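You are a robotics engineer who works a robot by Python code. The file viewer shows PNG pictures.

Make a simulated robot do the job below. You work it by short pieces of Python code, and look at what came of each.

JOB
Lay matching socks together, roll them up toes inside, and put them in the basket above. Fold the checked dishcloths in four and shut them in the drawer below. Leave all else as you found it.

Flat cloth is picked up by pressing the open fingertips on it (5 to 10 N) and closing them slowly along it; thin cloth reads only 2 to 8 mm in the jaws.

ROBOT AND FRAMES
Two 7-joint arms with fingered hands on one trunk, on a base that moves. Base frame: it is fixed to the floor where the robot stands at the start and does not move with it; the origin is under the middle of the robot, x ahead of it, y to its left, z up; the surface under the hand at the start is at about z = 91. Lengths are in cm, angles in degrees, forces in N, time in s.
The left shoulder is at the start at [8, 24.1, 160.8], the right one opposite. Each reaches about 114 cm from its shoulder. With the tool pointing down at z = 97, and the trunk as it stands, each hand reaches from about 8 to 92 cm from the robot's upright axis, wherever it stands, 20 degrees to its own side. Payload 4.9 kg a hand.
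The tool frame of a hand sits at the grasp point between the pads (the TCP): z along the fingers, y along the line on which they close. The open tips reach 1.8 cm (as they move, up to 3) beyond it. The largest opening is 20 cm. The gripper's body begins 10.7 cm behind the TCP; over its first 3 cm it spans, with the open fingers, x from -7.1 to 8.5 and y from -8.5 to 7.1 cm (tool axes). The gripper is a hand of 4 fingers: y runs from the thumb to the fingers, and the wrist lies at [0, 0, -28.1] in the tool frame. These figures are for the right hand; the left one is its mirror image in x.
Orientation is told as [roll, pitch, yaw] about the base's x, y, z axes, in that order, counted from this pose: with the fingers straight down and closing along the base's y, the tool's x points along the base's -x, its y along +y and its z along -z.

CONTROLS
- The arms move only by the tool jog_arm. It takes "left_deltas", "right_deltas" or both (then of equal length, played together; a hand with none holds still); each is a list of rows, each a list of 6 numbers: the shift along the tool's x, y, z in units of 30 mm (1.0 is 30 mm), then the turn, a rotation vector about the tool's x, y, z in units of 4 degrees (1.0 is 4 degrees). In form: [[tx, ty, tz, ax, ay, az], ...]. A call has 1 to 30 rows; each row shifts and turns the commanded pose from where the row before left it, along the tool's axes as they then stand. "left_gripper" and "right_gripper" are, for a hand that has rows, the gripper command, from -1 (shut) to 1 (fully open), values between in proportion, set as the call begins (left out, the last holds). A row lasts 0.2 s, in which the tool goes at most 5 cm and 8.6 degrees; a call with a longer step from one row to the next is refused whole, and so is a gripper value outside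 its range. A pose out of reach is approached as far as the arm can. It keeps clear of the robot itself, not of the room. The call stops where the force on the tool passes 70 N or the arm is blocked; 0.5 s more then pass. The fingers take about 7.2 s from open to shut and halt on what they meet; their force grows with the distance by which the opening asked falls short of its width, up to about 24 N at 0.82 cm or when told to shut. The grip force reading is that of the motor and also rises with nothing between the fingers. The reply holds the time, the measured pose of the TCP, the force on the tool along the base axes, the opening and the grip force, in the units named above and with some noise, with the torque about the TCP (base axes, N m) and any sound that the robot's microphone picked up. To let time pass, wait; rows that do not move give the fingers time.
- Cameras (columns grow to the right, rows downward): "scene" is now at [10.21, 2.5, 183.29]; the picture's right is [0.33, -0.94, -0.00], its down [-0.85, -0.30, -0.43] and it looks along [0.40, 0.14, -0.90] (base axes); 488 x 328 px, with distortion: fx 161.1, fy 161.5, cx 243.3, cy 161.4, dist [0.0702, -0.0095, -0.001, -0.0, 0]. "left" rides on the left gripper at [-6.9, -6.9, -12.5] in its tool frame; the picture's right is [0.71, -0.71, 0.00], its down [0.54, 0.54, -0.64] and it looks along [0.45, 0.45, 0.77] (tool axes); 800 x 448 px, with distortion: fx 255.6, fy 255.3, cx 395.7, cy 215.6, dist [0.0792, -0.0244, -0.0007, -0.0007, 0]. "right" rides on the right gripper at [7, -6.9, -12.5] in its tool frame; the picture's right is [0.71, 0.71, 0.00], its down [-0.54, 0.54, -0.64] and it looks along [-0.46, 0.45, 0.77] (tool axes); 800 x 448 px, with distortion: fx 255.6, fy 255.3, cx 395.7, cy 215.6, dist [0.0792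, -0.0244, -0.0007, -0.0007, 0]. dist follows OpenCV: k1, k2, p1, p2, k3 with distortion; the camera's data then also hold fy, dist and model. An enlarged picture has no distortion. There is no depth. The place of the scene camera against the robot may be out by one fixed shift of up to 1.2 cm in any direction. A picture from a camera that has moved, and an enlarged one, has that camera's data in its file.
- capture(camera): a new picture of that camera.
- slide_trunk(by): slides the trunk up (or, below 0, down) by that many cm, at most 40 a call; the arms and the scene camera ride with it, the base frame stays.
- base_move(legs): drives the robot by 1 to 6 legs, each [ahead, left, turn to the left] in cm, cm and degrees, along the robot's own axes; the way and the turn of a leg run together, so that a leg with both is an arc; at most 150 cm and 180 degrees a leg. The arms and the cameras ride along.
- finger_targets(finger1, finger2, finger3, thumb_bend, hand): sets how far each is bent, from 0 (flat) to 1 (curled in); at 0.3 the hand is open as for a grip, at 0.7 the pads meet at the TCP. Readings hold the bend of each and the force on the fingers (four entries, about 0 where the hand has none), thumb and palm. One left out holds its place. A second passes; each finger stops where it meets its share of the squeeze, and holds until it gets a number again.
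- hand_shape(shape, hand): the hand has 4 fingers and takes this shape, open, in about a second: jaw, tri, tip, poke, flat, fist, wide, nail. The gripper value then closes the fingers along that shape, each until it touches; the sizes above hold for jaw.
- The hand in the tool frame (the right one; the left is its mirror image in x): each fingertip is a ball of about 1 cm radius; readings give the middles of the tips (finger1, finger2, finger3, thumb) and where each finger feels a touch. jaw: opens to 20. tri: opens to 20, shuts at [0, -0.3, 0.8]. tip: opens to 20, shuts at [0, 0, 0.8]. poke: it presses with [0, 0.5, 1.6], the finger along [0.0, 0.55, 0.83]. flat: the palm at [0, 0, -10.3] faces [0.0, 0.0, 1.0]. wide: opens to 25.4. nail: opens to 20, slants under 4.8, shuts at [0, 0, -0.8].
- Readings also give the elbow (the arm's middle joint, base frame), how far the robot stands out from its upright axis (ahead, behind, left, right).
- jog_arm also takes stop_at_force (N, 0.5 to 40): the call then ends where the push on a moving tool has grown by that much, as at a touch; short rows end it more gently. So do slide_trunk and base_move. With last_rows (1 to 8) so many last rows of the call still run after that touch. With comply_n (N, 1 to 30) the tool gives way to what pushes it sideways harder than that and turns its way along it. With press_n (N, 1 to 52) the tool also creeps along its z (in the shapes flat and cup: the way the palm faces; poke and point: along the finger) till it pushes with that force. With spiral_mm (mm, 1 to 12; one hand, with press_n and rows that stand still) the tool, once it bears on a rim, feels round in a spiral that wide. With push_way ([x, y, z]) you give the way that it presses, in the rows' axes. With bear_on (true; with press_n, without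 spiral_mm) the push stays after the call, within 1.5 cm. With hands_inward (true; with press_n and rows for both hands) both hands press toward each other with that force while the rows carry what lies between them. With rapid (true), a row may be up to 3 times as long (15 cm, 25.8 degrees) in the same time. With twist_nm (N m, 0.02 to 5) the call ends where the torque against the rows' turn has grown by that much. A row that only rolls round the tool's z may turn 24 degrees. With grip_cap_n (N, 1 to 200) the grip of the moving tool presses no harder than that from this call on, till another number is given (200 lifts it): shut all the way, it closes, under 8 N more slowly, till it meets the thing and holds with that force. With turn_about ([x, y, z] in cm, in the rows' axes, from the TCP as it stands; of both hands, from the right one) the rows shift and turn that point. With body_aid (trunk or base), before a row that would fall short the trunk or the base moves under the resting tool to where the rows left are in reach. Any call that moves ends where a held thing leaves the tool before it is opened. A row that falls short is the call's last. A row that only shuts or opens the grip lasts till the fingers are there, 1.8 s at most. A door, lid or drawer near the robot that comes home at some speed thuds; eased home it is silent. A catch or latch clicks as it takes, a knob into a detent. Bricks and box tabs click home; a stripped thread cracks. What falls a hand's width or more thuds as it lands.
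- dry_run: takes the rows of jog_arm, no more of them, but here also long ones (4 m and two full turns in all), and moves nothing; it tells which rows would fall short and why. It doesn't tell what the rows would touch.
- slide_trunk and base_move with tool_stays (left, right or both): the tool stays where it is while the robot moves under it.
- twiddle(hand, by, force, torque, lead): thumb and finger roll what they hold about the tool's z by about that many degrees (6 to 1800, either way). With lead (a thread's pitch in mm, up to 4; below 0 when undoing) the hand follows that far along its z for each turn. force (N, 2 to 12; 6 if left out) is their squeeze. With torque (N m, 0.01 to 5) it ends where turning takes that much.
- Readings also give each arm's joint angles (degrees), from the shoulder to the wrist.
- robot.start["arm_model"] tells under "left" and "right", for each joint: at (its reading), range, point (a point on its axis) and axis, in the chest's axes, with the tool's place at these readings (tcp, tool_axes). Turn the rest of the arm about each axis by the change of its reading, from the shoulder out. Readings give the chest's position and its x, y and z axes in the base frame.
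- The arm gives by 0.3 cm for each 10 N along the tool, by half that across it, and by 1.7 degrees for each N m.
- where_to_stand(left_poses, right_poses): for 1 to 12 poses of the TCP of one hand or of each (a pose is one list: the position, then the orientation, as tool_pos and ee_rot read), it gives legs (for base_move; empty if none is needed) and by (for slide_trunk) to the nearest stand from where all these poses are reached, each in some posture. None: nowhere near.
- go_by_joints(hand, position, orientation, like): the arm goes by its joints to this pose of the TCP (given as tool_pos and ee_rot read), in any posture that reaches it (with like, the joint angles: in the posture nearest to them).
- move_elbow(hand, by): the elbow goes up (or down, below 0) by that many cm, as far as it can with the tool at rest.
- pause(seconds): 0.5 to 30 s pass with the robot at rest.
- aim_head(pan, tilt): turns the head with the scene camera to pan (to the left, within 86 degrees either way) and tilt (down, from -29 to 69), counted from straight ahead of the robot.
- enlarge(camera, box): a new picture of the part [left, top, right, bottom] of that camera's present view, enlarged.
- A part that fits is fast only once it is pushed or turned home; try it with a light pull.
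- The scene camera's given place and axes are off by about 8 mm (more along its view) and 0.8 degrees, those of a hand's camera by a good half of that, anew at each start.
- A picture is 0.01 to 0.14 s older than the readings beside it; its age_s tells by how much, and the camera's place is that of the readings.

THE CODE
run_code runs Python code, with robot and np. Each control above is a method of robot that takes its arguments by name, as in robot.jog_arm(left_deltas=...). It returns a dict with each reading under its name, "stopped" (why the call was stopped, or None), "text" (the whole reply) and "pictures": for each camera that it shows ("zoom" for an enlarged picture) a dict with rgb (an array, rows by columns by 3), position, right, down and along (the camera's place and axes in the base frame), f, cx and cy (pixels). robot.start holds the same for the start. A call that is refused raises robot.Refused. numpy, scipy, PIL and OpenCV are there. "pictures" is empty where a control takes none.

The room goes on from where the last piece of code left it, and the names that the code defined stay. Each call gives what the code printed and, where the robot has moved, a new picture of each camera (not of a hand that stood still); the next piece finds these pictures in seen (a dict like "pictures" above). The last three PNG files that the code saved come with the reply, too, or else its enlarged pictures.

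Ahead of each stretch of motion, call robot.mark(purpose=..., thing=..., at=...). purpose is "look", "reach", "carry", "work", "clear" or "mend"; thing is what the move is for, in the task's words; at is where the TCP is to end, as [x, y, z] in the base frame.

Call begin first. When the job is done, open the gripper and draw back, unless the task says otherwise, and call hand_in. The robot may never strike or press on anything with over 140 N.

Request:
begin()

```text
The code runs in /workdir/runs/start0.
clock: 0.0
left_tool_pos: [45.07, 37.62, 97.04]
left_ee_rot: [-0.1, 0.1, 0.2]
left_wrist_force: [0.0, 0.0, 0.0]
left_moment: [0.0, 0.0, 0.0]
left_width: 19.99
left_grip_force: 0.1
left_shape: jaw
left_bend: [0.3, 0.3, 0.3, 0.3]
left_finger forces: [0.0, 0.0, 0.0, 0.0, 0.0, 0.1]
left_fingertips: [[-10.99, 0.01, 0.84], [0.0, 11.02, 0.79], [10.99, 0.01, 0.72], [0.08, -11.09, 0.77]]
left_joint angles: [-72.8, -34.1, 65.0, 115.7, 30.9, -98.3, 107.4]
left_elbow: [4.6, 47.8, 122.8]
right_tool_pos: [49.43, -5.57, 101.41]
right_ee_rot: [0.0, 0.0, 0.0]
right_wrist_force: [0.0, 0.0, 0.0]
right_moment: [0.0, 0.0, 0.0]
right_width: 19.99
right_grip_force: 0.0
right_shape: jaw
right_bend: [0.3, 0.3, 0.3, 0.3]
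right_finger forces: [0.0, 0.0, 0.0, 0.0, 0.0, 0.1]
right_fingertips: [[10.96, -0.03, 0.81], [0.07, 10.92, 0.76], [-10.92, -0.05, 0.74], [-0.01, -11.03, 0.83]]
right_joint angles: [47.9, 40.1, -102.5, 112.5, 39.4, -99.4, -24.0]
right_elbow: [29.8, -42.3, 126.0]
trunk travel left (down, up): [-62.6, 21.4]
robot x, y, heading: [-0.13, 0.09, -0.1]
stands out: [61.0, 30.0, 56.0, 50.0]
chest position: [0.46, 0.14, 160.78]
chest axes: [[1.0, -0.0001, -0.0028], [0.0001, 1.0, -0.0008], [0.0028, 0.0008, 1.0]]
head pan, tilt: [19.4, 64.6]
at 0 s; pictures: scene, right, left
```

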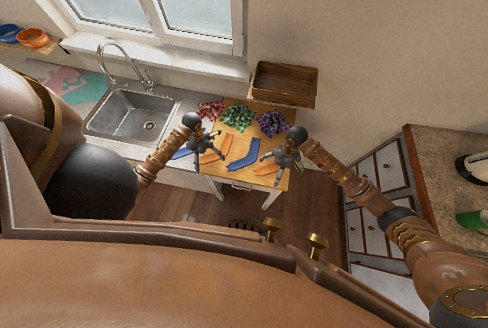

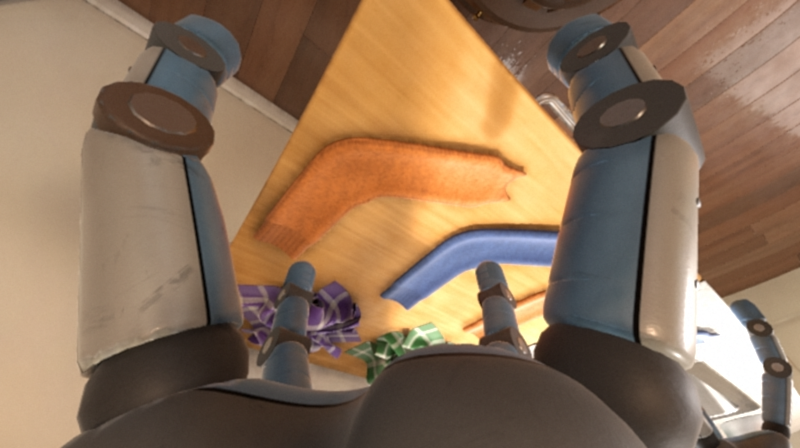

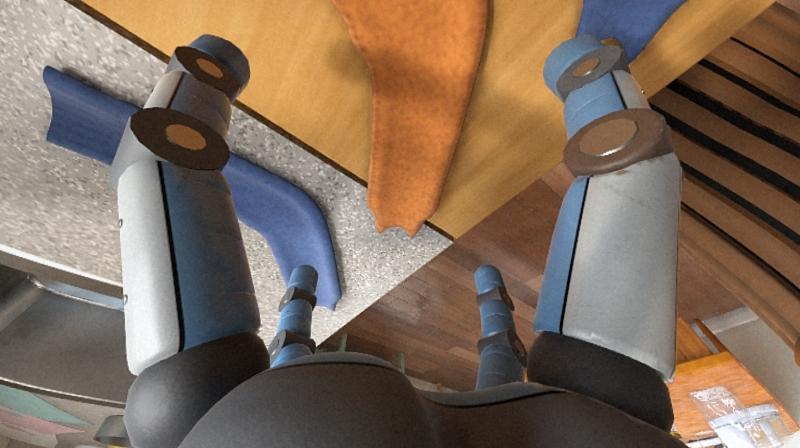

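```python
print(robot.start.keys())
for k,v in robot.start.items():
    if k not in('pictures','text'): print(k, v)
for c,p in robot.start['pictures'].items():
    print(c,{k:v for k,v in p.items() if k!='rgb'})
r=robot.enlarge(camera='scene',box=[160,50,330,210])
print(r['text'])
print({k:v for k,v in r['pictures']['zoom'].items() if k!='rgb'}, r['pictures']['zoom']['rgb'].shape)
```

```text
dict_keys(['stopped', 'text', 'clock', 'left_tool_pos', 'left_ee_rot', 'left_wrist_force', 'left_moment', 'left_width', 'left_grip_force', 'left_shape', 'left_bend', 'left_finger forces', 'left_fingertips', 'left_joint angles', 'left_elbow', 'right_tool_pos', 'right_ee_rot', 'right_wrist_force', 'right_moment', 'right_width', 'right_grip_force', 'right_shape', 'right_bend', 'right_finger forces', 'right_fingertips', 'right_joint angles', 'right_elbow', 'trunk travel left (down, up)', 'robot x, y, heading', 'stands out', 'chest position', 'chest axes', 'head pan, tilt', 'pictures', 'arm_model'])
stopped None
clock 0.0
left_tool_pos [45.07, 37.62, 97.04]
left_ee_rot [-0.1, 0.1, 0.2]
left_wrist_force [0.0, 0.0, 0.0]
left_moment [0.0, 0.0, 0.0]
left_width 19.99
left_grip_force 0.1
left_shape jaw
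left_bend [0.3, 0.3, 0.3, 0.3]
left_finger forces [0.0, 0.0, 0.0, 0.0, 0.0, 0.1]
left_fingertips [[-10.99, 0.01, 0.84], [0.0, 11.02, 0.79], [10.99, 0.01, 0.72], [0.08, -11.09, 0.77]]
left_joint angles [-72.8, -34.1, 65.0, 115.7, 30.9, -98.3, 107.4]
left_elbow [4.6, 47.8, 122.8]
right_tool_pos [49.43, -5.57, 101.41]
right_ee_rot [0.0, 0.0, 0.0]
right_wrist_force [0.0, 0.0, 0.0]
right_moment [0.0, 0.0, 0.0]
right_width 19.99
right_grip_force 0.0
right_shape jaw
right_bend [0.3, 0.3, 0.3, 0.3]
right_finger forces [0.0, 0.0, 0.0, 0.0, 0.0, 0.1]
right_fingertips [[10.96, -0.03, 0.81], [0.07, 10.92, 0.76], [-10.92, -0.05, 0.74], [-0.01, -11.03, 0.83]]
right_joint angles [47.9, 40.1, -102.5, 112.5, 39.4, -99.4, -24.0]
right_elbow [29.8, -42.3, 126.0]
trunk travel left (down, up) [-62.6, 21.4]
robot x, y, heading [-0.13, 0.09, -0.1]
stands out [61.0, 30.0, 56.0, 50.0]
chest position [0.46, 0.14, 160.78]
chest axes [[1.0, -0.0001, -0.0028], [0.0001, 1.0, -0.0008], [0.0028, 0.0008, 1.0]]
head pan, tilt [19.4, 64.6]
arm_model {'left': {'at': [-72.83, -34.09, 65.0, 115.71, 30.94, -98.28, 107.39], 'range': [[-107.0, 107.0], [-66.0, 124.0], [-147.0, 147.0], [2.0, 147.0], [-164.0, 164.0], [-115.0, 115.0], [-172.0, 172.0]], 'point': [[7.51, 23.95, 11.09], [7.55, 23.96, 0.06], [5.36, 31.15, -11.05], [4.26, 47.66, -37.95], [17.88, 45.68, -39.5], [44.39, 37.47, -35.34], [44.42, 37.46, -42.34]], 'axis': [[-0.0028, -0.0008, 1.0], [-0.9554, -0.2953, -0.0029], [0.1632, -0.5362, 0.8281], [-0.1807, -0.8414, -0.5092], [-0.9447, 0.2926, -0.1483], [-0.2957, -0.9553, -0.0009], [-0.0044, 0.0004, 1.0]], 'slides': [False, False, False, False, False, False, False], 'tcp': [44.52, 37.46, -63.41], 'tool_axes': [[-1.0, -0.0034, -0.0044], [-0.0034, 1.0, -0.0004], [0.0044, -0.0004, -1.0]]}, 'right': {'at': [47.92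, 40.1, -102.5, 112.51, 39.43, -99.35, -24.03], 'range': [[-107.0, 107.0], [-66.0, 124.0], [-147.0, 147.0], [2.0, 147.0], [-164.0, 164.0], [-115.0, 115.0], [-172.0, 172.0]], 'point': [[7.51, -24.24, 11.05], [7.55, -24.23, 0.02], [13.37, -30.63, -10.24], [29.49, -42.36, -34.72], [37.42, -31.05, -35.67], [48.68, -5.77, -31.01], [48.72, -5.76, -38.01]], 'axis': [[0.0028, 0.0008, -1.0], [-0.7422, -0.6702, -0.0027], [0.4338, -0.4774, -0.7641], [0.6594, -0.4098, 0.6303], [0.4012, 0.9008, 0.1659], [0.9131, -0.4076, 0.0052], [0.0061, 0.0011, -1.0]], 'slides': [False, False, False, False, False, False, False], 'tcp': [48.85, -5.74, -59.08], 'tool_axes': [[-1.0, 0.0004, -0.0061], [0.0004, 1.0, 0.0011], [0.0061, 0.0011, -1.0]]}}
scene {'position': array([ 10.21,   2.5 , 183.29]), 'right': array([ 3.314e-01, -9.435e-01, -1.000e-04]), 'down': array([-0.8533, -0.2996, -0.4268]), 'along': array([ 0.4026,  0.1415, -0.9044]), 'f': 161.1, 'cx': 243.3, 'cy': 161.4, 'fy': 161.5, 'dist': array([ 0.0702, -0.0095, -0.001 , -0.    ,  0.    ]), 'model': 'radial', 'age_s': 0.029}
right {'position': array([ 42.53, -12.45, 113.97]), 'right': array([-0.7074,  0.7069, -0.0008]), 'down': array([0.5411, 0.5421, 0.6429]), 'along': array([ 0.4548,  0.4543, -0.766 ]), 'f': 255.6, 'cx': 395.7, 'cy': 215.6, 'fy': 255.3, 'dist': array([ 0.0792, -0.0244, -0.0007, -0.0007,  0.    ]), 'model': 'radial', 'age_s': 0.03}
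left {'position': array([ 52.05,  30.77, 109.49]), 'right': array([-0.7042, -0.71  ,  0.0025]), 'down': array([-0.5429,  0.5407,  0.6425]), 'along': array([-0.4576,  0.4511, -0.7663]), 'f': 255.6, 'cx': 395.7, 'cy': 215.6, 'fy': 255.3, 'dist': array([ 0.0792, -0.0244, -0.0007, -0.0007,  0.    ]), 'model': 'radial', 'age_s': 0.05}
2.10 times; it has an f, cx and cy of its own
{'position': array([ 10.21,   2.5 , 183.29]), 'right': array([ 3.314e-01, -9.435e-01, -1.000e-04]), 'down': array([-0.8533, -0.2996, -0.4268]), 'along': array([ 0.4026,  0.1415, -0.9044]), 'f': 338.2, 'cx': 240.5, 'cy': 226.2, 'age_s': 0.029} (327, 488, 3)
at 0 s; pictures: 002_zoom.png
```

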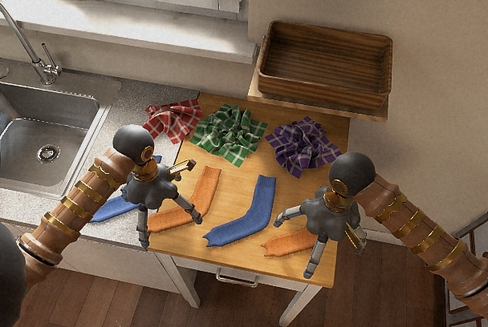

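```python
import cv2, os
from PIL import Image
Z={}
def zoom(cam,box,name=None,scale=2):
    r=robot.enlarge(camera=cam,box=box)
    p=r['pictures']['zoom']
    if name:
        Z[name]=p
        im=Image.fromarray(p['rgb']); im=im.resize((im.width*scale,im.height*scale),Image.LANCZOS); im.save(name+'.png')
    return p
zoom('scene',[190,90,270,144],'a')
zoom('scene',[230,100,310,154],'b')
zoom('scene',[165,125,305,215],'c')
print(os.getcwd())
```

```text
/workdir/runs/start0
at 0 s; pictures: a.png, b.png, c.png
```

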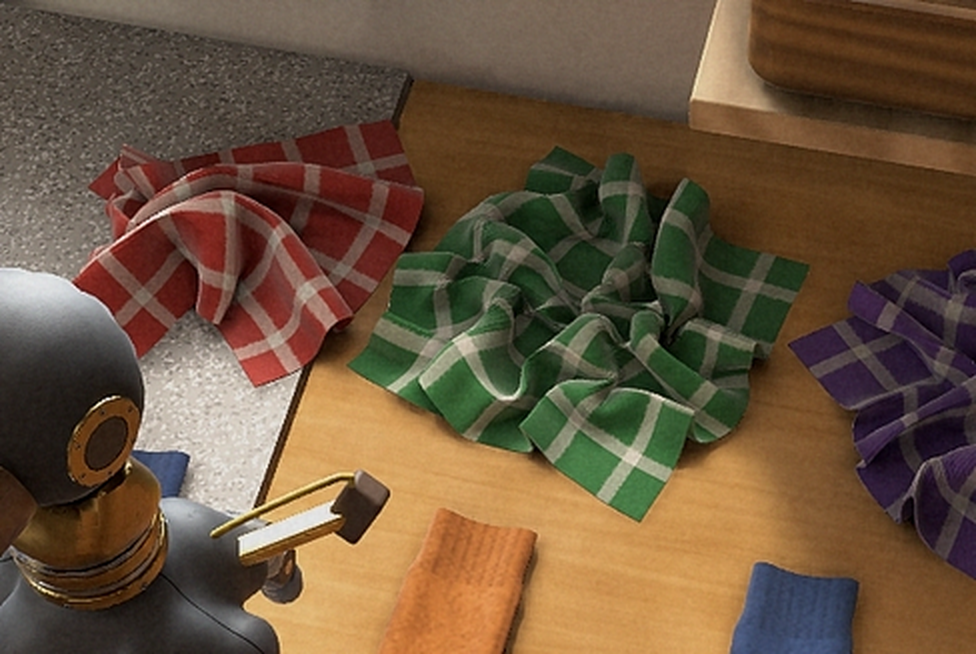

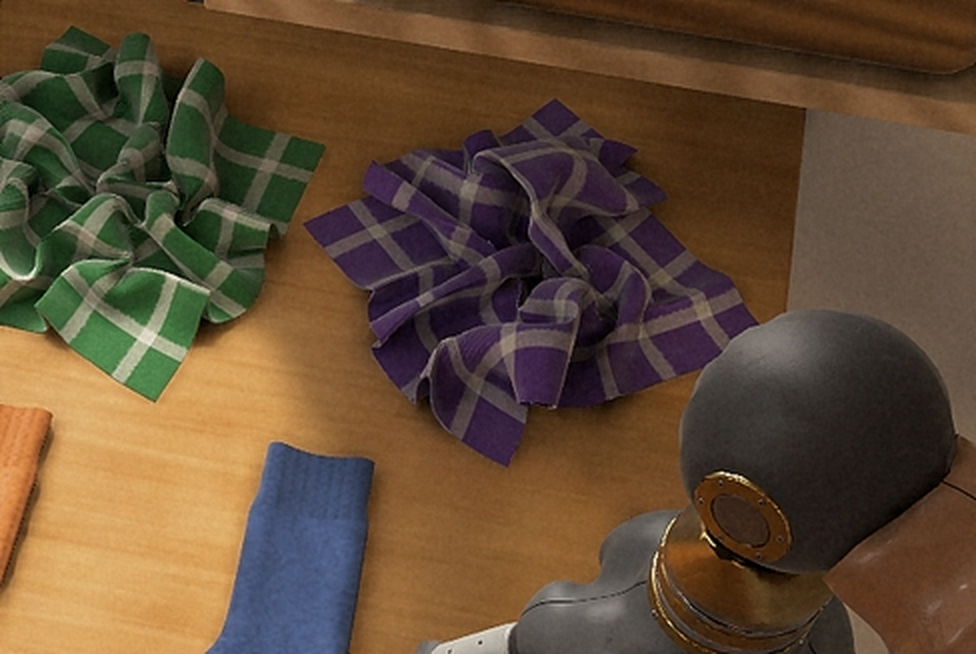

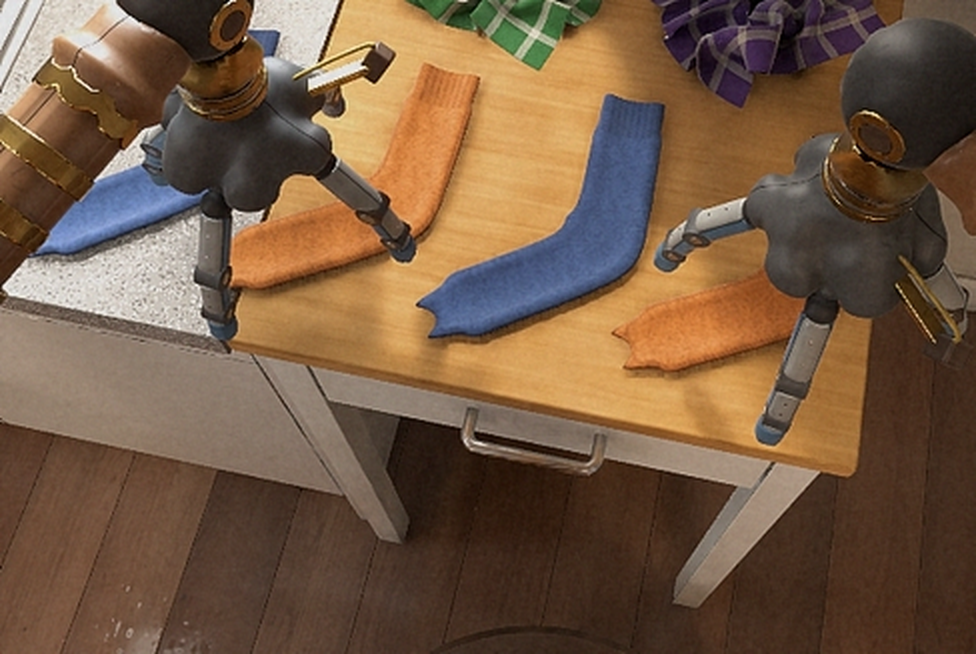

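```python
from scipy.spatial.transform import Rotation as Rot
def ray(p,u,v):
    x=(u-p['cx'])/p['f']; y=(v-p['cy'])/p.get('fy',p['f'])
    if 'dist' in p and p['dist'] is not None:
        K=np.array([[p['f'],0,p['cx']],[0,p.get('fy',p['f']),p['cy']],[0,0,1.]])
        x,y=cv2.undistortPoints(np.array([[[u,v]]],float),K,np.array(p['dist'],float))[0,0]
    d=np.array(p['right'])*x+np.array(p['down'])*y+np.array(p['along'])
    return np.array(p['position'],float),d/np.linalg.norm(d)
def onz(p,u,v,z=91):
    o,d=ray(p,u,v); return o+d*(z-o[2])/d[2]
def proj(p,P):
    P=np.asarray(P,float); d=P-np.array(p['position'])
    z=d@np.array(p['along']); x=d@np.array(p['right'])/z; y=d@np.array(p['down'])/z
    bad=(z<=0)
    if 'dist' in p and p['dist'] is not None:
        k1,k2,p1,p2,k3=p['dist']; r2=x*x+y*y; bad=bad|(r2>3.3)
        f=1+k1*r2+k2*r2*r2+k3*r2**3
        x,y=x*f+2*p1*x*y+p2*(r2+2*x*x), y*f+p1*(r2+2*y*y)+2*p2*x*y
    u=p['f']*x+p['cx']; v=p.get('fy',p['f'])*y+p['cy']
    u=np.where(bad,-1e4,u); v=np.where(bad,-1e4,v)
    return np.stack([u,v],-1)
def tri(*obs):
    A=np.zeros((3,3));b=np.zeros(3); R=[]
    for p,u,v in obs:
        o,d=ray(p,u,v); M=np.eye(3)-np.outer(d,d); A+=M; b+=M@o; R.append((M,o))
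    X=np.linalg.solve(A,b)
    return X,[round(float(np.linalg.norm(M@(X-o))),2) for M,o in R]
def ortho(ps,x0,x1,y0,y1,z=91,s=10,name=None,grid=5,gain=1.0):
    # up = +x, left = +y
    H=int((x1-x0)*s);W=int((y1-y0)*s)
    xs=x1-(np.arange(H)+.5)/s; ys=y1-(np.arange(W)+.5)/s
    P=np.stack(np.broadcast_arrays(xs[:,None],ys[None,:],np.full((1,1),float(z))),-1)
    out=np.zeros((H,W,3),np.uint8)
    if isinstance(ps,dict): ps=[ps]
    for p in ps:
        uv=proj(p,P).astype(np.float32); h,w=p['rgb'].shape[:2]
        m=(uv[...,0]>=1)&(uv[...,0]<w-2)&(uv[...,1]>=1)&(uv[...,1]<h-2)
        im=cv2.remap(np.ascontiguousarray(p['rgb']),uv[...,0],uv[...,1],cv2.INTER_CUBIC)
        out[m]=im[m]
    if gain!=1: out=np.clip(255*(out/255.)**(1/gain),0,255).astype(np.uint8)
    raw=out.copy()
    if grid:
        ov=out.copy()
        for x in range(int(np.ceil(x0/grid))*grid,int(x1)+1,grid):
            r=int((x1-x)*s); cv2.line(ov,(0,r),(W,r),(255,255,255),1)
        for y in range(int(np.ceil(y0/grid))*grid,int(y1)+1,grid):
            c=int((y1-y)*s); cv2.line(ov,(c,0),(c,H),(255,255,255),1)
        out=cv2.addWeighted(ov,.25,out,.75,0)
        for x in range(int(np.ceil(x0/grid))*grid,int(x1)+1,grid):
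            r=int((x1-x)*s); cv2.putText(out,str(x),(2,r+4),0,.42,(255,255,0),1,cv2.LINE_AA)
        for y in range(int(np.ceil(y0/grid))*grid,int(y1)+1,grid):
            c=int((y1-y)*s); cv2.putText(out,str(y),(c-8,12),0,.42,(0,255,255),1,cv2.LINE_AA)
    if name: Image.fromarray(out).save(name+'.png')
    return raw
def tiles(x0,x1,y0,y1,z=91,cam='scene',w=81,h=54):
    p=robot.capture(camera=cam)['pictures'][cam]
    uv=proj(p,[[x,y,z] for x in np.linspace(x0,x1,5) for y in np.linspace(y0,y1,5)])
    H,W=p['rgb'].shape[:2]
    u0,v0=np.maximum(uv.min(0)-2,0);u1,v1=np.minimum(uv.max(0)+2,[W,H])
    nu=max(1,int(np.ceil((u1-u0-8)/(w-8))));nv=max(1,int(np.ceil((v1-v0-8)/(h-8))))
    out=[p]
    us=np.linspace(u0,u1-w,nu) if nu>1 else [(u0+u1-w)/2]
    vs=np.linspace(v0,v1-h,nv) if nv>1 else [(v0+v1-h)/2]
    for u in us:
        for v in vs:
            u=int(min(max(u,0),W-w));v=int(min(max(v,0),H-h))
            out.append(robot.enlarge(camera=cam,box=[u,v,u+w,v+h])['pictures']['zoom'])
    return out
T0=tiles(25,105,-30,75)
_=ortho(T0,25,105,-30,75,s=11,name='map')
zoom('scene',[235,50,330,115],'basket')
```

```text
at 0 s; pictures: map.png, basket.png
```

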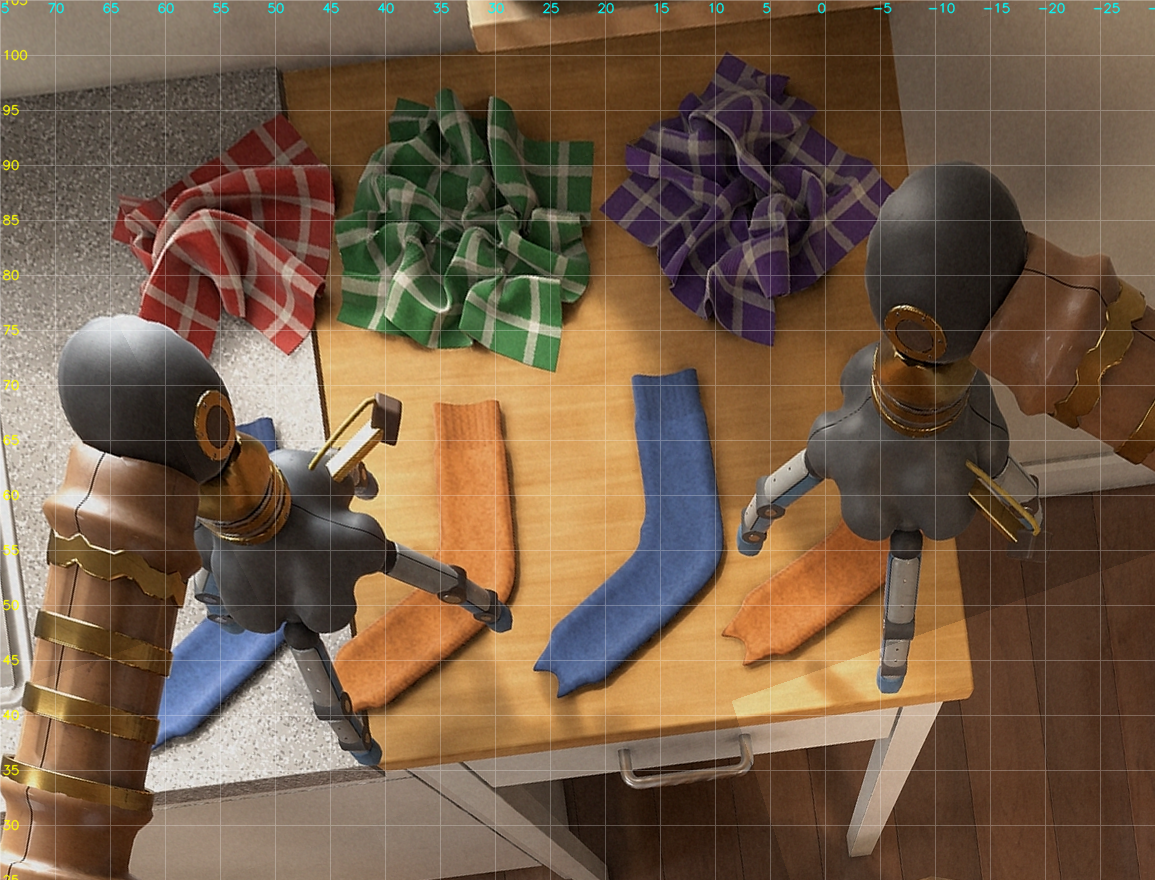

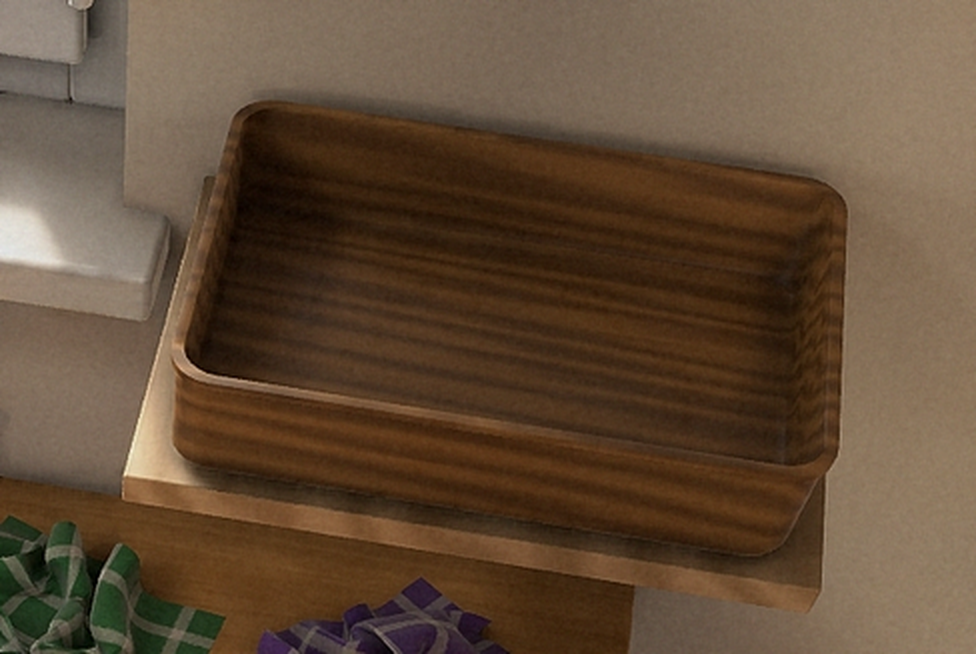

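```python
np.set_printoptions(precision=2,suppress=True,linewidth=160)
pb=Z['basket']; pa=Z['a']; pc=Z['c']
A=onz(pc,228/2,341/2); B=onz(pc,857/2,470/2); C=onz(pa,412/2,79/2)
print('front left',A,'front right',B,'back left',C)
ey=(A-B)/np.linalg.norm(A-B); ex=np.array([ey[1],-ey[0],0]); print(ex,np.degrees(np.arctan2(ex[1],ex[0])), np.degrees(np.arctan2((C-A)[1],(C-A)[0])))
def onplane(p,u,v,P0,n):
    o,d=ray(p,u,v); return o+d*((P0-o)@n)/(d@n)
S=onplane(pb,205/2,178/2,C,ex); print('shelf back left',S)
for n,(u,v) in dict(fl=(123,477),fr=(820,592)).items(): print(n,onz(pb,u/2,v/2,S[2]))
for n,(u,v) in dict(bl=(175,455),br=(780,555)).items(): print('basket bottom',n,onz(pb,u/2,v/2,S[2]))
for h in (6,8,10):
  print(h,[onz(pb,u/2,v/2,S[2]+h) for (u,v) in [(168,372),(836,478),(850,185),(238,97)]])
pr=robot.capture(camera='right')['pictures']['right']; pl=robot.capture(camera='left')['pictures']['left']
_=ortho([pr],35,100,-20,45,s=12,name='r')
_=ortho([pl],25,65,15,75,s=14,name='l')
zoom('left',[300,100,500,260],'lz')
```

```text
front left [35.47 40.56 91.  ] front right [ 42.36 -13.6   91.  ] back left [98.27 49.35 91.  ]
[0.99 0.13 0.  ] 7.248347673020102 7.969681745961074
shelf back left [101.11  27.05 116.68]
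fl [ 76.73  23.89 116.68]
fr [ 81.04 -12.48 116.68]
basket bottom bl [ 79.17  21.77 116.68]
basket bottom br [ 82.86 -10.13 116.68]
6 [array([ 78.26,  22.13, 122.68]), array([ 82.15, -10.74, 122.68]), array([103.91,  -8.19, 122.68]), array([100.03,  25.17, 122.68])]
8 [array([ 76.02,  21.48, 124.68]), array([ 79.78, -10.3 , 124.68]), array([100.82,  -7.83, 124.68]), array([ 97.06,  24.42, 124.68])]
10 [array([ 73.77,  20.84, 126.68]), array([ 77.4 ,  -9.86, 126.68]), array([ 97.73,  -7.48, 126.68]), array([ 94.1 ,  23.67, 126.68])]
at 0 s; pictures: r.png, l.png, lz.png
```

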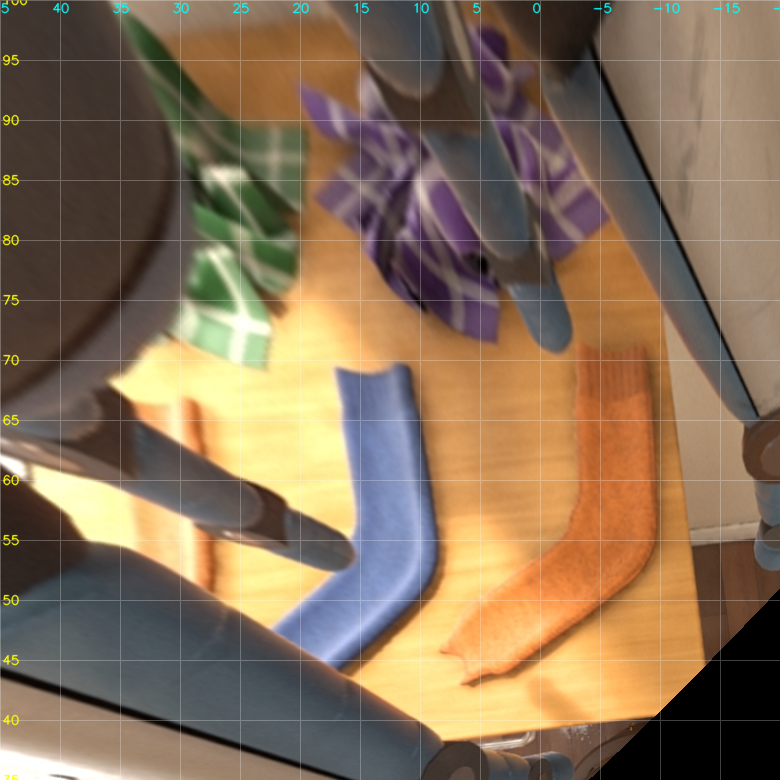

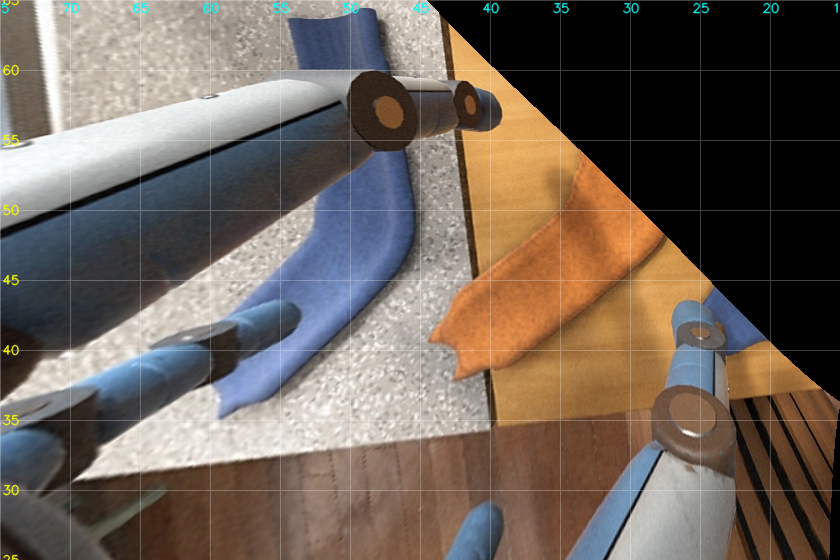

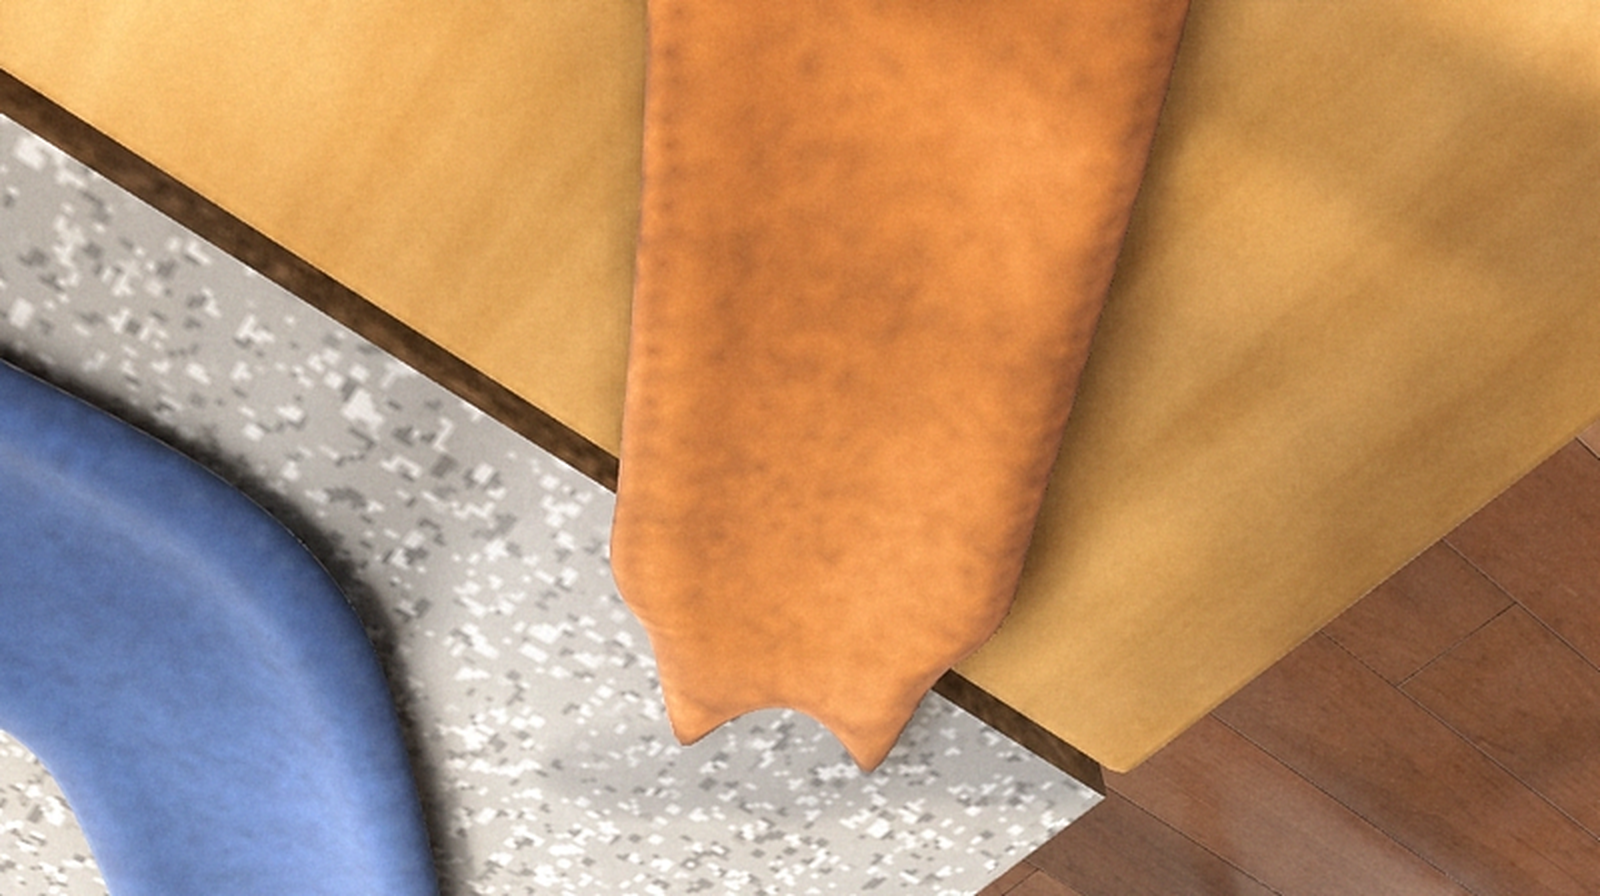

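```python
R0=np.diag([-1.,1,-1])
def Rof(rpy): return Rot.from_euler('xyz',rpy,degrees=True).as_matrix()@R0
def rpyof(R): return Rot.from_matrix(R@R0.T).as_euler('xyz',degrees=True)
ST=dict(robot.start)
def tips(h,s=None):
    s=s or ST
    return np.array(s[h+'_tool_pos'])+np.array(s[h+'_fingertips'])@Rof(s[h+'_ee_rot']).T
def drawtips(p,name,hs=('left','right'),scale=2,extra=[]):
    im=np.array(Image.fromarray(p['rgb']).resize((p['rgb'].shape[1]*scale,p['rgb'].shape[0]*scale),Image.LANCZOS))
    for P in [t for h in hs for t in tips(h)]+list(extra):
        uv=proj(p,P); d=(P-p['position'])@p['along']
        if uv[0]>-100:
            c=(uv+.5)*scale-.5
            cv2.circle(im,(int(c[0]*16),int(c[1]*16)),int(p['f']/d*scale*16),(0,255,0),1,cv2.LINE_AA,4)
    Image.fromarray(im).save(name+'.png')
drawtips(zoom('scene',[165,125,246,179],'tl'),'tl')
drawtips(zoom('scene',[240,135,321,189],'tr'),'tr')
drawtips(pr,'tp',hs=('right',))
```

```text
at 0 s; pictures: tl.png, tr.png, tp.png
```

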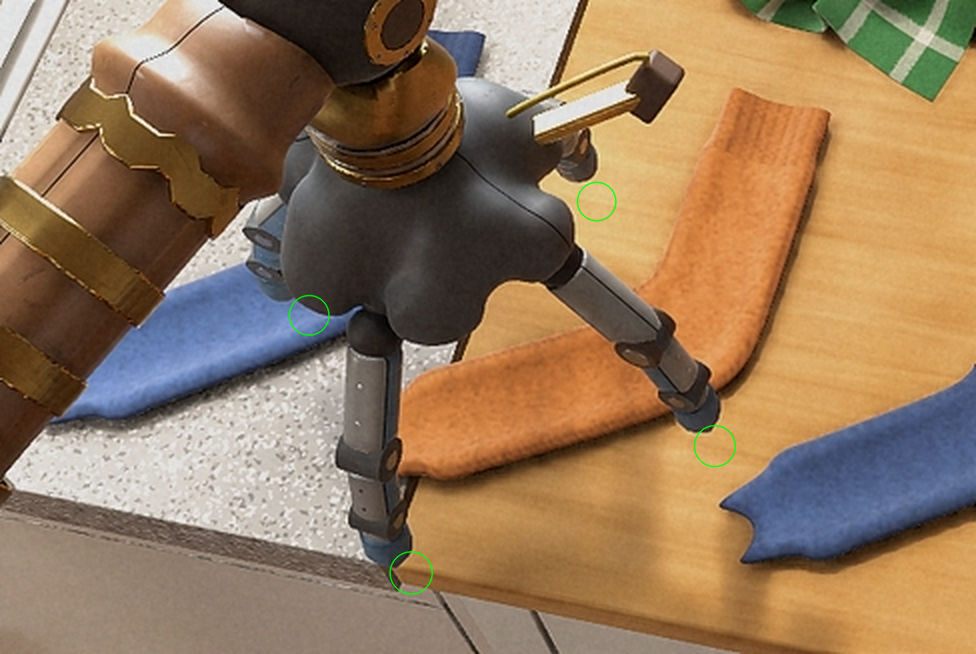

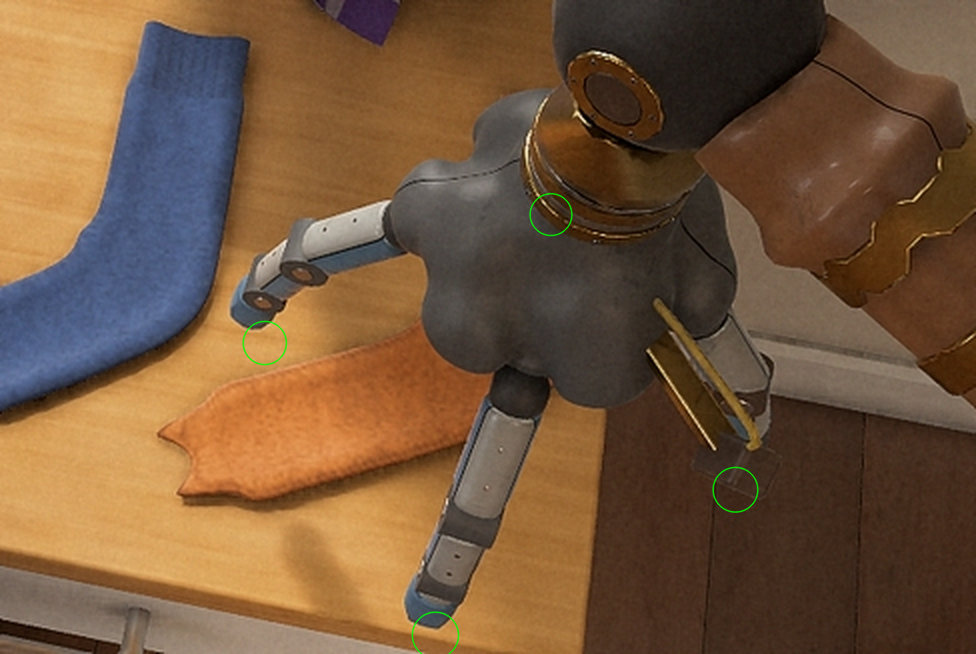

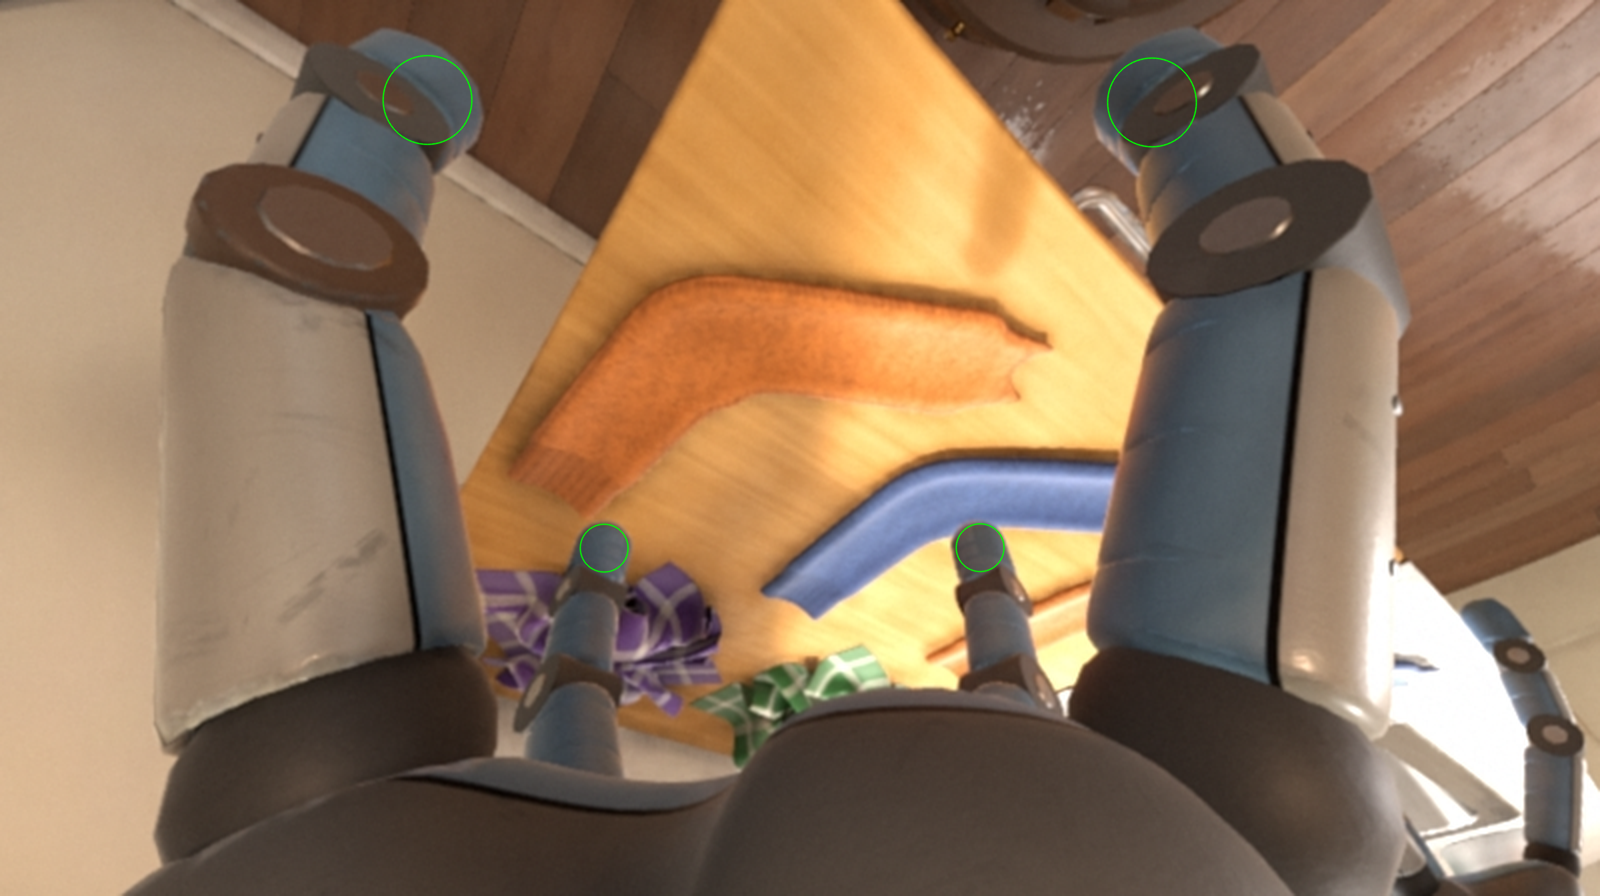

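```python
from scipy.optimize import least_squares
CAL={'scene':np.zeros(6),'left':np.zeros(6),'right':np.zeros(6)}
def fix(p,c):
    if isinstance(c,str): c=CAL[c]
    q=dict(p); M=np.stack([p['right'],p['down'],p['along']],1)
    q['position']=np.array(p['position'])+M@c[:3]
    M2=M@Rot.from_rotvec(np.radians(c[3:])).as_matrix()
    q['right'],q['down'],q['along']=M2.T
    return q
tL=tips('left');tR=tips('right'); print(tL,tR)
def px2(u,v,s=2): return np.array([(u+.5)/s-.5,(v+.5)/s-.5])
OBS=[(Z['tl'],px2(699,410),tL[3]),(Z['tl'],px2(387,545),tL[2]),(Z['tl'],px2(577,160),tL[0]),(Z['tl'],px2(280,281),tL[1]),(Z['tr'],px2(253,306),tR[1]),(Z['tr'],px2(429,603),tR[0])]
ps0=T0[0]
F=[((70.8,17.3),'right',(69.3,17.0)),((71.4,11.7),'right',(69.6,11.0)),((47.4,9.4),'right',(45.8,8.4)),((44.7,7.3),'right',(43.0,6.6)),((73.6,4.8),'right',(71.4,3.4)),((71.3,24.6),'right',(69.2,22.8)),((92.2,21.2),'right',(89.4,19.5)),((35.2,40.4),'left',(34.6,39.6)),((67,50.3),'left',(64.4,48.3)),((85.3,20.3),'right',(83.4,18.6))]
PH={'left':pl,'right':pr}
def resid(x):
    c=x[:6]; cl=x[6:12]; cr=x[12:18]; zt=x[18]; out=[]
    for p,uv,P in OBS: out+=list((proj(fix(p,c),P)-uv)/1.5)
    for i,(a,h,b) in enumerate(F):
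        z=zt+x[19+i]
        ua=proj(ps0,[*a,91]); ub=proj(PH[h],[*b,91])
        out+=list((onz(fix(ps0,c),*ua,z)-onz(fix(PH[h],cl if h=='left' else cr),*ub,z))[:2]/0.25)
    out+=list(c/np.array([.8,.8,1.2,.6,.6,.6]))+list(cl/np.array([.2]*3+[.3]*3))+list(cr/np.array([.15]*3+[.25]*3))+[(zt-91.2)/.6]+list(x[19:]/.3)
    return np.array(out)
x0=np.zeros(19+len(F));x0[18]=91
s=least_squares(resid,x0); print(s.x, s.cost); print(resid(s.x)[:32])
CAL['scene']=s.x[:6]
_=ortho([fix(p,'scene') for p in T0],25,105,-30,75,z=91.2,s=11,name='map')
```

```text
[[56.06 37.67 96.18]
 [45.03 48.64 96.23]
 [34.08 37.59 96.34]
 [45.03 26.53 96.29]] [[ 38.47  -5.6  100.6 ]
 [ 49.36   5.35 100.65]
 [ 60.35  -5.62 100.67]
 [ 49.44 -16.6  100.58]]
[ 0.03  0.17  1.55 -0.93  0.36  0.31  0.19 -0.17 -0.29  0.22  0.09 -0.04  0.02 -0.04  0.1   0.12  0.1  -0.1  91.07  0.56  0.28 -0.04  0.14 -0.2  -0.25 -0.18
 -0.35  0.01  0.01] 18.648949168552328
[-0.58  0.56  0.61 -0.91 -0.59  1.12  0.88 -0.13  0.65  0.07  0.07 -0.45 -0.52 -1.14 -0.11 -0.76  0.49  0.28  0.81 -0.13  0.05  0.77  0.27  0.43  0.56 -0.13
 -0.94 -1.97  1.5  -0.27 -1.4   1.14]
at 0 s; pictures: map.png
```

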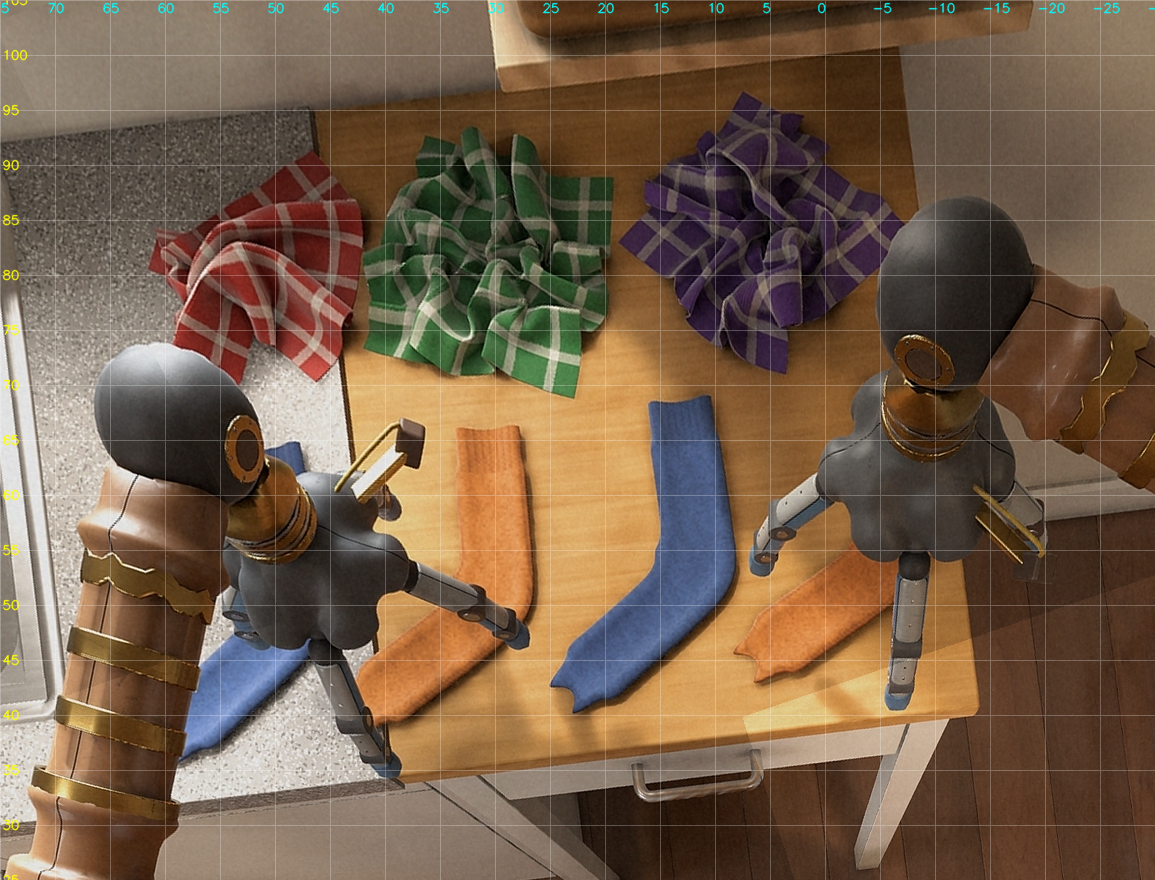

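```python
from scipy.interpolate import PchipInterpolator, CubicSpline
from scipy.spatial.transform import RotationSpline, Slerp
def upd(r):
    for k,v in r.items():
        if k!='pictures': ST[k]=v
    return r
def pos(h): return np.array(ST[h+'_tool_pos'],float)
def ori(h): return Rof(ST[h+'_ee_rot'])
def show(hs=('left','right')):
    print('t',ST['clock'],'stopped',ST.get('stopped'))
    for h in hs:
        print(' ',h,'p',ST[h+'_tool_pos'],'rpy',ST[h+'_ee_rot'],'F',ST[h+'_wrist_force'],'w',ST[h+'_width'],'g',ST[h+'_grip_force'],'ff',ST[h+'_finger forces'])
        print('     j',ST[h+'_joint angles'],'elb',ST[h+'_elbow'],'tips',ST[h+'_fingertips'])
def Y(yaw,lean=0,toward=0):
    # fingers down at this yaw; wrist leaned by `lean` deg toward the base direction `toward` (deg)
    a=np.radians(toward); ax=np.array([-np.sin(a),np.cos(a),0])
    return Rot.from_rotvec(ax*np.radians(lean)).as_matrix()@Rof([0,0,yaw])
def G(w): return float(np.clip(w/10-1,-1,1))
def torows(P,Rs):
    rows=[]
    for i in range(1,len(P)):
        t=Rs[i-1].T@(P[i]-P[i-1])/3.0
        a=np.degrees(Rot.from_matrix(Rs[i-1].T@Rs[i]).as_rotvec())/4
        rows.append([float(x) for x in (*t,*a)])
    return rows
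def plan(W,v=3.0,w=7.0,n=None,start=None,ease=True):
    # W: {hand:[(pos,R or None),...]}, the same count for each hand
    K={}
    for h,wp in W.items():
        p0,r0=(start[h] if start and h in start else (pos(h),ori(h)))
        P=[np.array(p0,float)];Rs=[r0]
        for p,r in wp:
            P.append(P[-1] if p is None else np.array(p,float)); Rs.append(Rs[-1] if r is None else r)
        K[h]=(np.array(P),Rot.from_matrix(np.array(Rs)))
    m=len(next(iter(K.values()))[0])
    d=np.full(m-1,1e-3)
    for P,Rs in K.values():
        d=np.maximum(d,np.linalg.norm(np.diff(P,axis=0),axis=1)/v)
        d=np.maximum(d,np.degrees((Rs[:-1].inv()*Rs[1:]).magnitude())/w)
    t=np.r_[0,np.cumsum(d)]
    N=n or max(2,int(np.ceil(t[-1]*(1.25 if ease else 1))))
    while True:
        u=np.linspace(0,1,N+1)
        if ease:
            a=.2; vm=1/(1-a)
            u=np.where(u<a,vm*u*u/(2*a),np.where(u>1-a,1-vm*(1-u)**2/(2*a),vm*(u-a/2)))
        tt=np.clip(u*t[-1],0,t[-1]); out={};ok=True;poses={}
        for h,(P,Rs) in K.items():
            Pi=PchipInterpolator(t,P)(tt); Ri=Slerp(t,Rs)(tt).as_matrix()
            out[h]=torows(Pi,Ri); poses[h]=(Pi,Ri); a_=np.array(out[h])
            if np.linalg.norm(a_[:,:3],axis=1).max()*3>4.9 or np.linalg.norm(a_[:,3:],axis=1).max()*4>8.5: ok=False
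        if ok: break
        N+=1
    plan.poses=poses
    return out
def run(rows,lw=None,rw=None,hold=0,**kw):
    rows={h:list(r)+[[0.]*6]*hold for h,r in rows.items()}
    N=len(next(iter(rows.values()))); k=int(np.ceil(N/30)); cuts=np.linspace(0,N,k+1).round().astype(int)
    for i in range(k):
        a={h+'_deltas':r[cuts[i]:cuts[i+1]] for h,r in rows.items()}
        if i==0:
            if lw is not None: a['left_gripper']=G(lw)
            if rw is not None: a['right_gripper']=G(rw)
        r=upd(robot.jog_arm(**a,**kw))
        if r['stopped']: print('STOPPED:',r['stopped']); break
    return r
def go(L=None,R=None,v=3.0,w=7.0,n=None,ease=True,**kw):
    W={}
    if L: W['left']=L
    if R: W['right']=R
    return run(plan(W,v,w,n,ease=ease),**kw)
def dry(L=None,R=None,n=None):
    W={}
    if L: W['left']=L
    if R: W['right']=R
    rows=plan(W,ease=False)
    # coarser rows, for the dry run only
    out={}
    for h,(P,Rs) in plan.poses.items():
        idx=np.unique(np.linspace(0,len(P)-1,min(len(P),31)).round().astype(int))
        out[h+'_deltas']=torows(P[idx],Rs[idx])
    r=robot.dry_run(**out); print(r['text']); return r
def stiles(*a,**k): return [fix(p,'scene') for p in tiles(*a,**k)]
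# shelf with the corrected camera
pb=fix(Z['basket'],'scene'); pa=fix(Z['a'],'scene'); pc=fix(Z['c'],'scene')
A=onz(pc,228/2,341/2); B=onz(pc,857/2,470/2); C=onz(pa,412/2,79/2)
ey=(A-B)/np.linalg.norm(A-B); ex=np.array([ey[1],-ey[0],0]); print(A,B,C,np.degrees(np.arctan2(ex[1],ex[0])))
S=onplane(pb,205/2,178/2,C,ex); print('shelf back left',S)
for n,(u,v) in dict(fl=(123,477),fr=(820,592)).items(): print(n,onz(pb,u/2,v/2,S[2]))
for h in (6,7,8): print(h,[onz(pb,u/2,v/2,S[2]+h) for (u,v) in [(168,372),(836,478),(850,185),(238,97)]])
r=dry(L=[((45,22,101),Y(-71)),((47.4,3.5,97),Y(-143.5)),((47.4,3.5,93.5),None),((44,10,104),None),((42,40,94),None)],
      R=[((58,-6,101),Y(45)),((66.7,-6.1,97),Y(90)),((66.7,-6.1,93.5),None),((62,0,104),None),((61,31,94),None)])
print(r.keys())
```

```text
[34.38 38.86 91.  ] [ 40.83 -14.17  91.  ] [94.91 46.53 91.  ] 6.937964387739369
shelf back left [ 97.52  25.07 116.22]
fl [ 74.37  22.31 116.22]
fr [ 78.53 -13.   116.22]
6 [array([ 75.71,  20.59, 122.22]), array([ 79.48, -11.22, 122.22]), array([100.1 ,  -8.85, 122.22]), array([ 96.27,  23.25, 122.22])]
7 [array([ 74.62,  20.29, 123.22]), array([ 78.32, -10.99, 123.22]), array([ 98.6 ,  -8.66, 123.22]), array([ 94.84,  22.9 , 123.22])]
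8 [array([ 73.53,  19.99, 124.22]), array([ 77.17, -10.76, 124.22]), array([ 97.1 ,  -8.46, 124.22]), array([ 93.4 ,  22.56, 124.22])]
every row is in reach
left fingertips at the last pose, as now bent (base frame): [[33.1, 33.4, 93.3], [48.4, 31.1, 93.3], [50.7, 46.5, 93.3], [35.4, 48.8, 93.3]]
right fingertips at the last pose, as now bent (base frame): [[60.9, 20.0, 93.3], [50.0, 30.9, 93.3], [60.9, 41.8, 93.3], [71.9, 30.9, 93.3]]
dict_keys(['stopped', 'text', 'every row is in reach', 'left fingertips at the last pose, as now bent (base frame)', 'right fingertips at the last pose, as now bent (base frame)', 'pictures'])
at 0 s; pictures: scene
```

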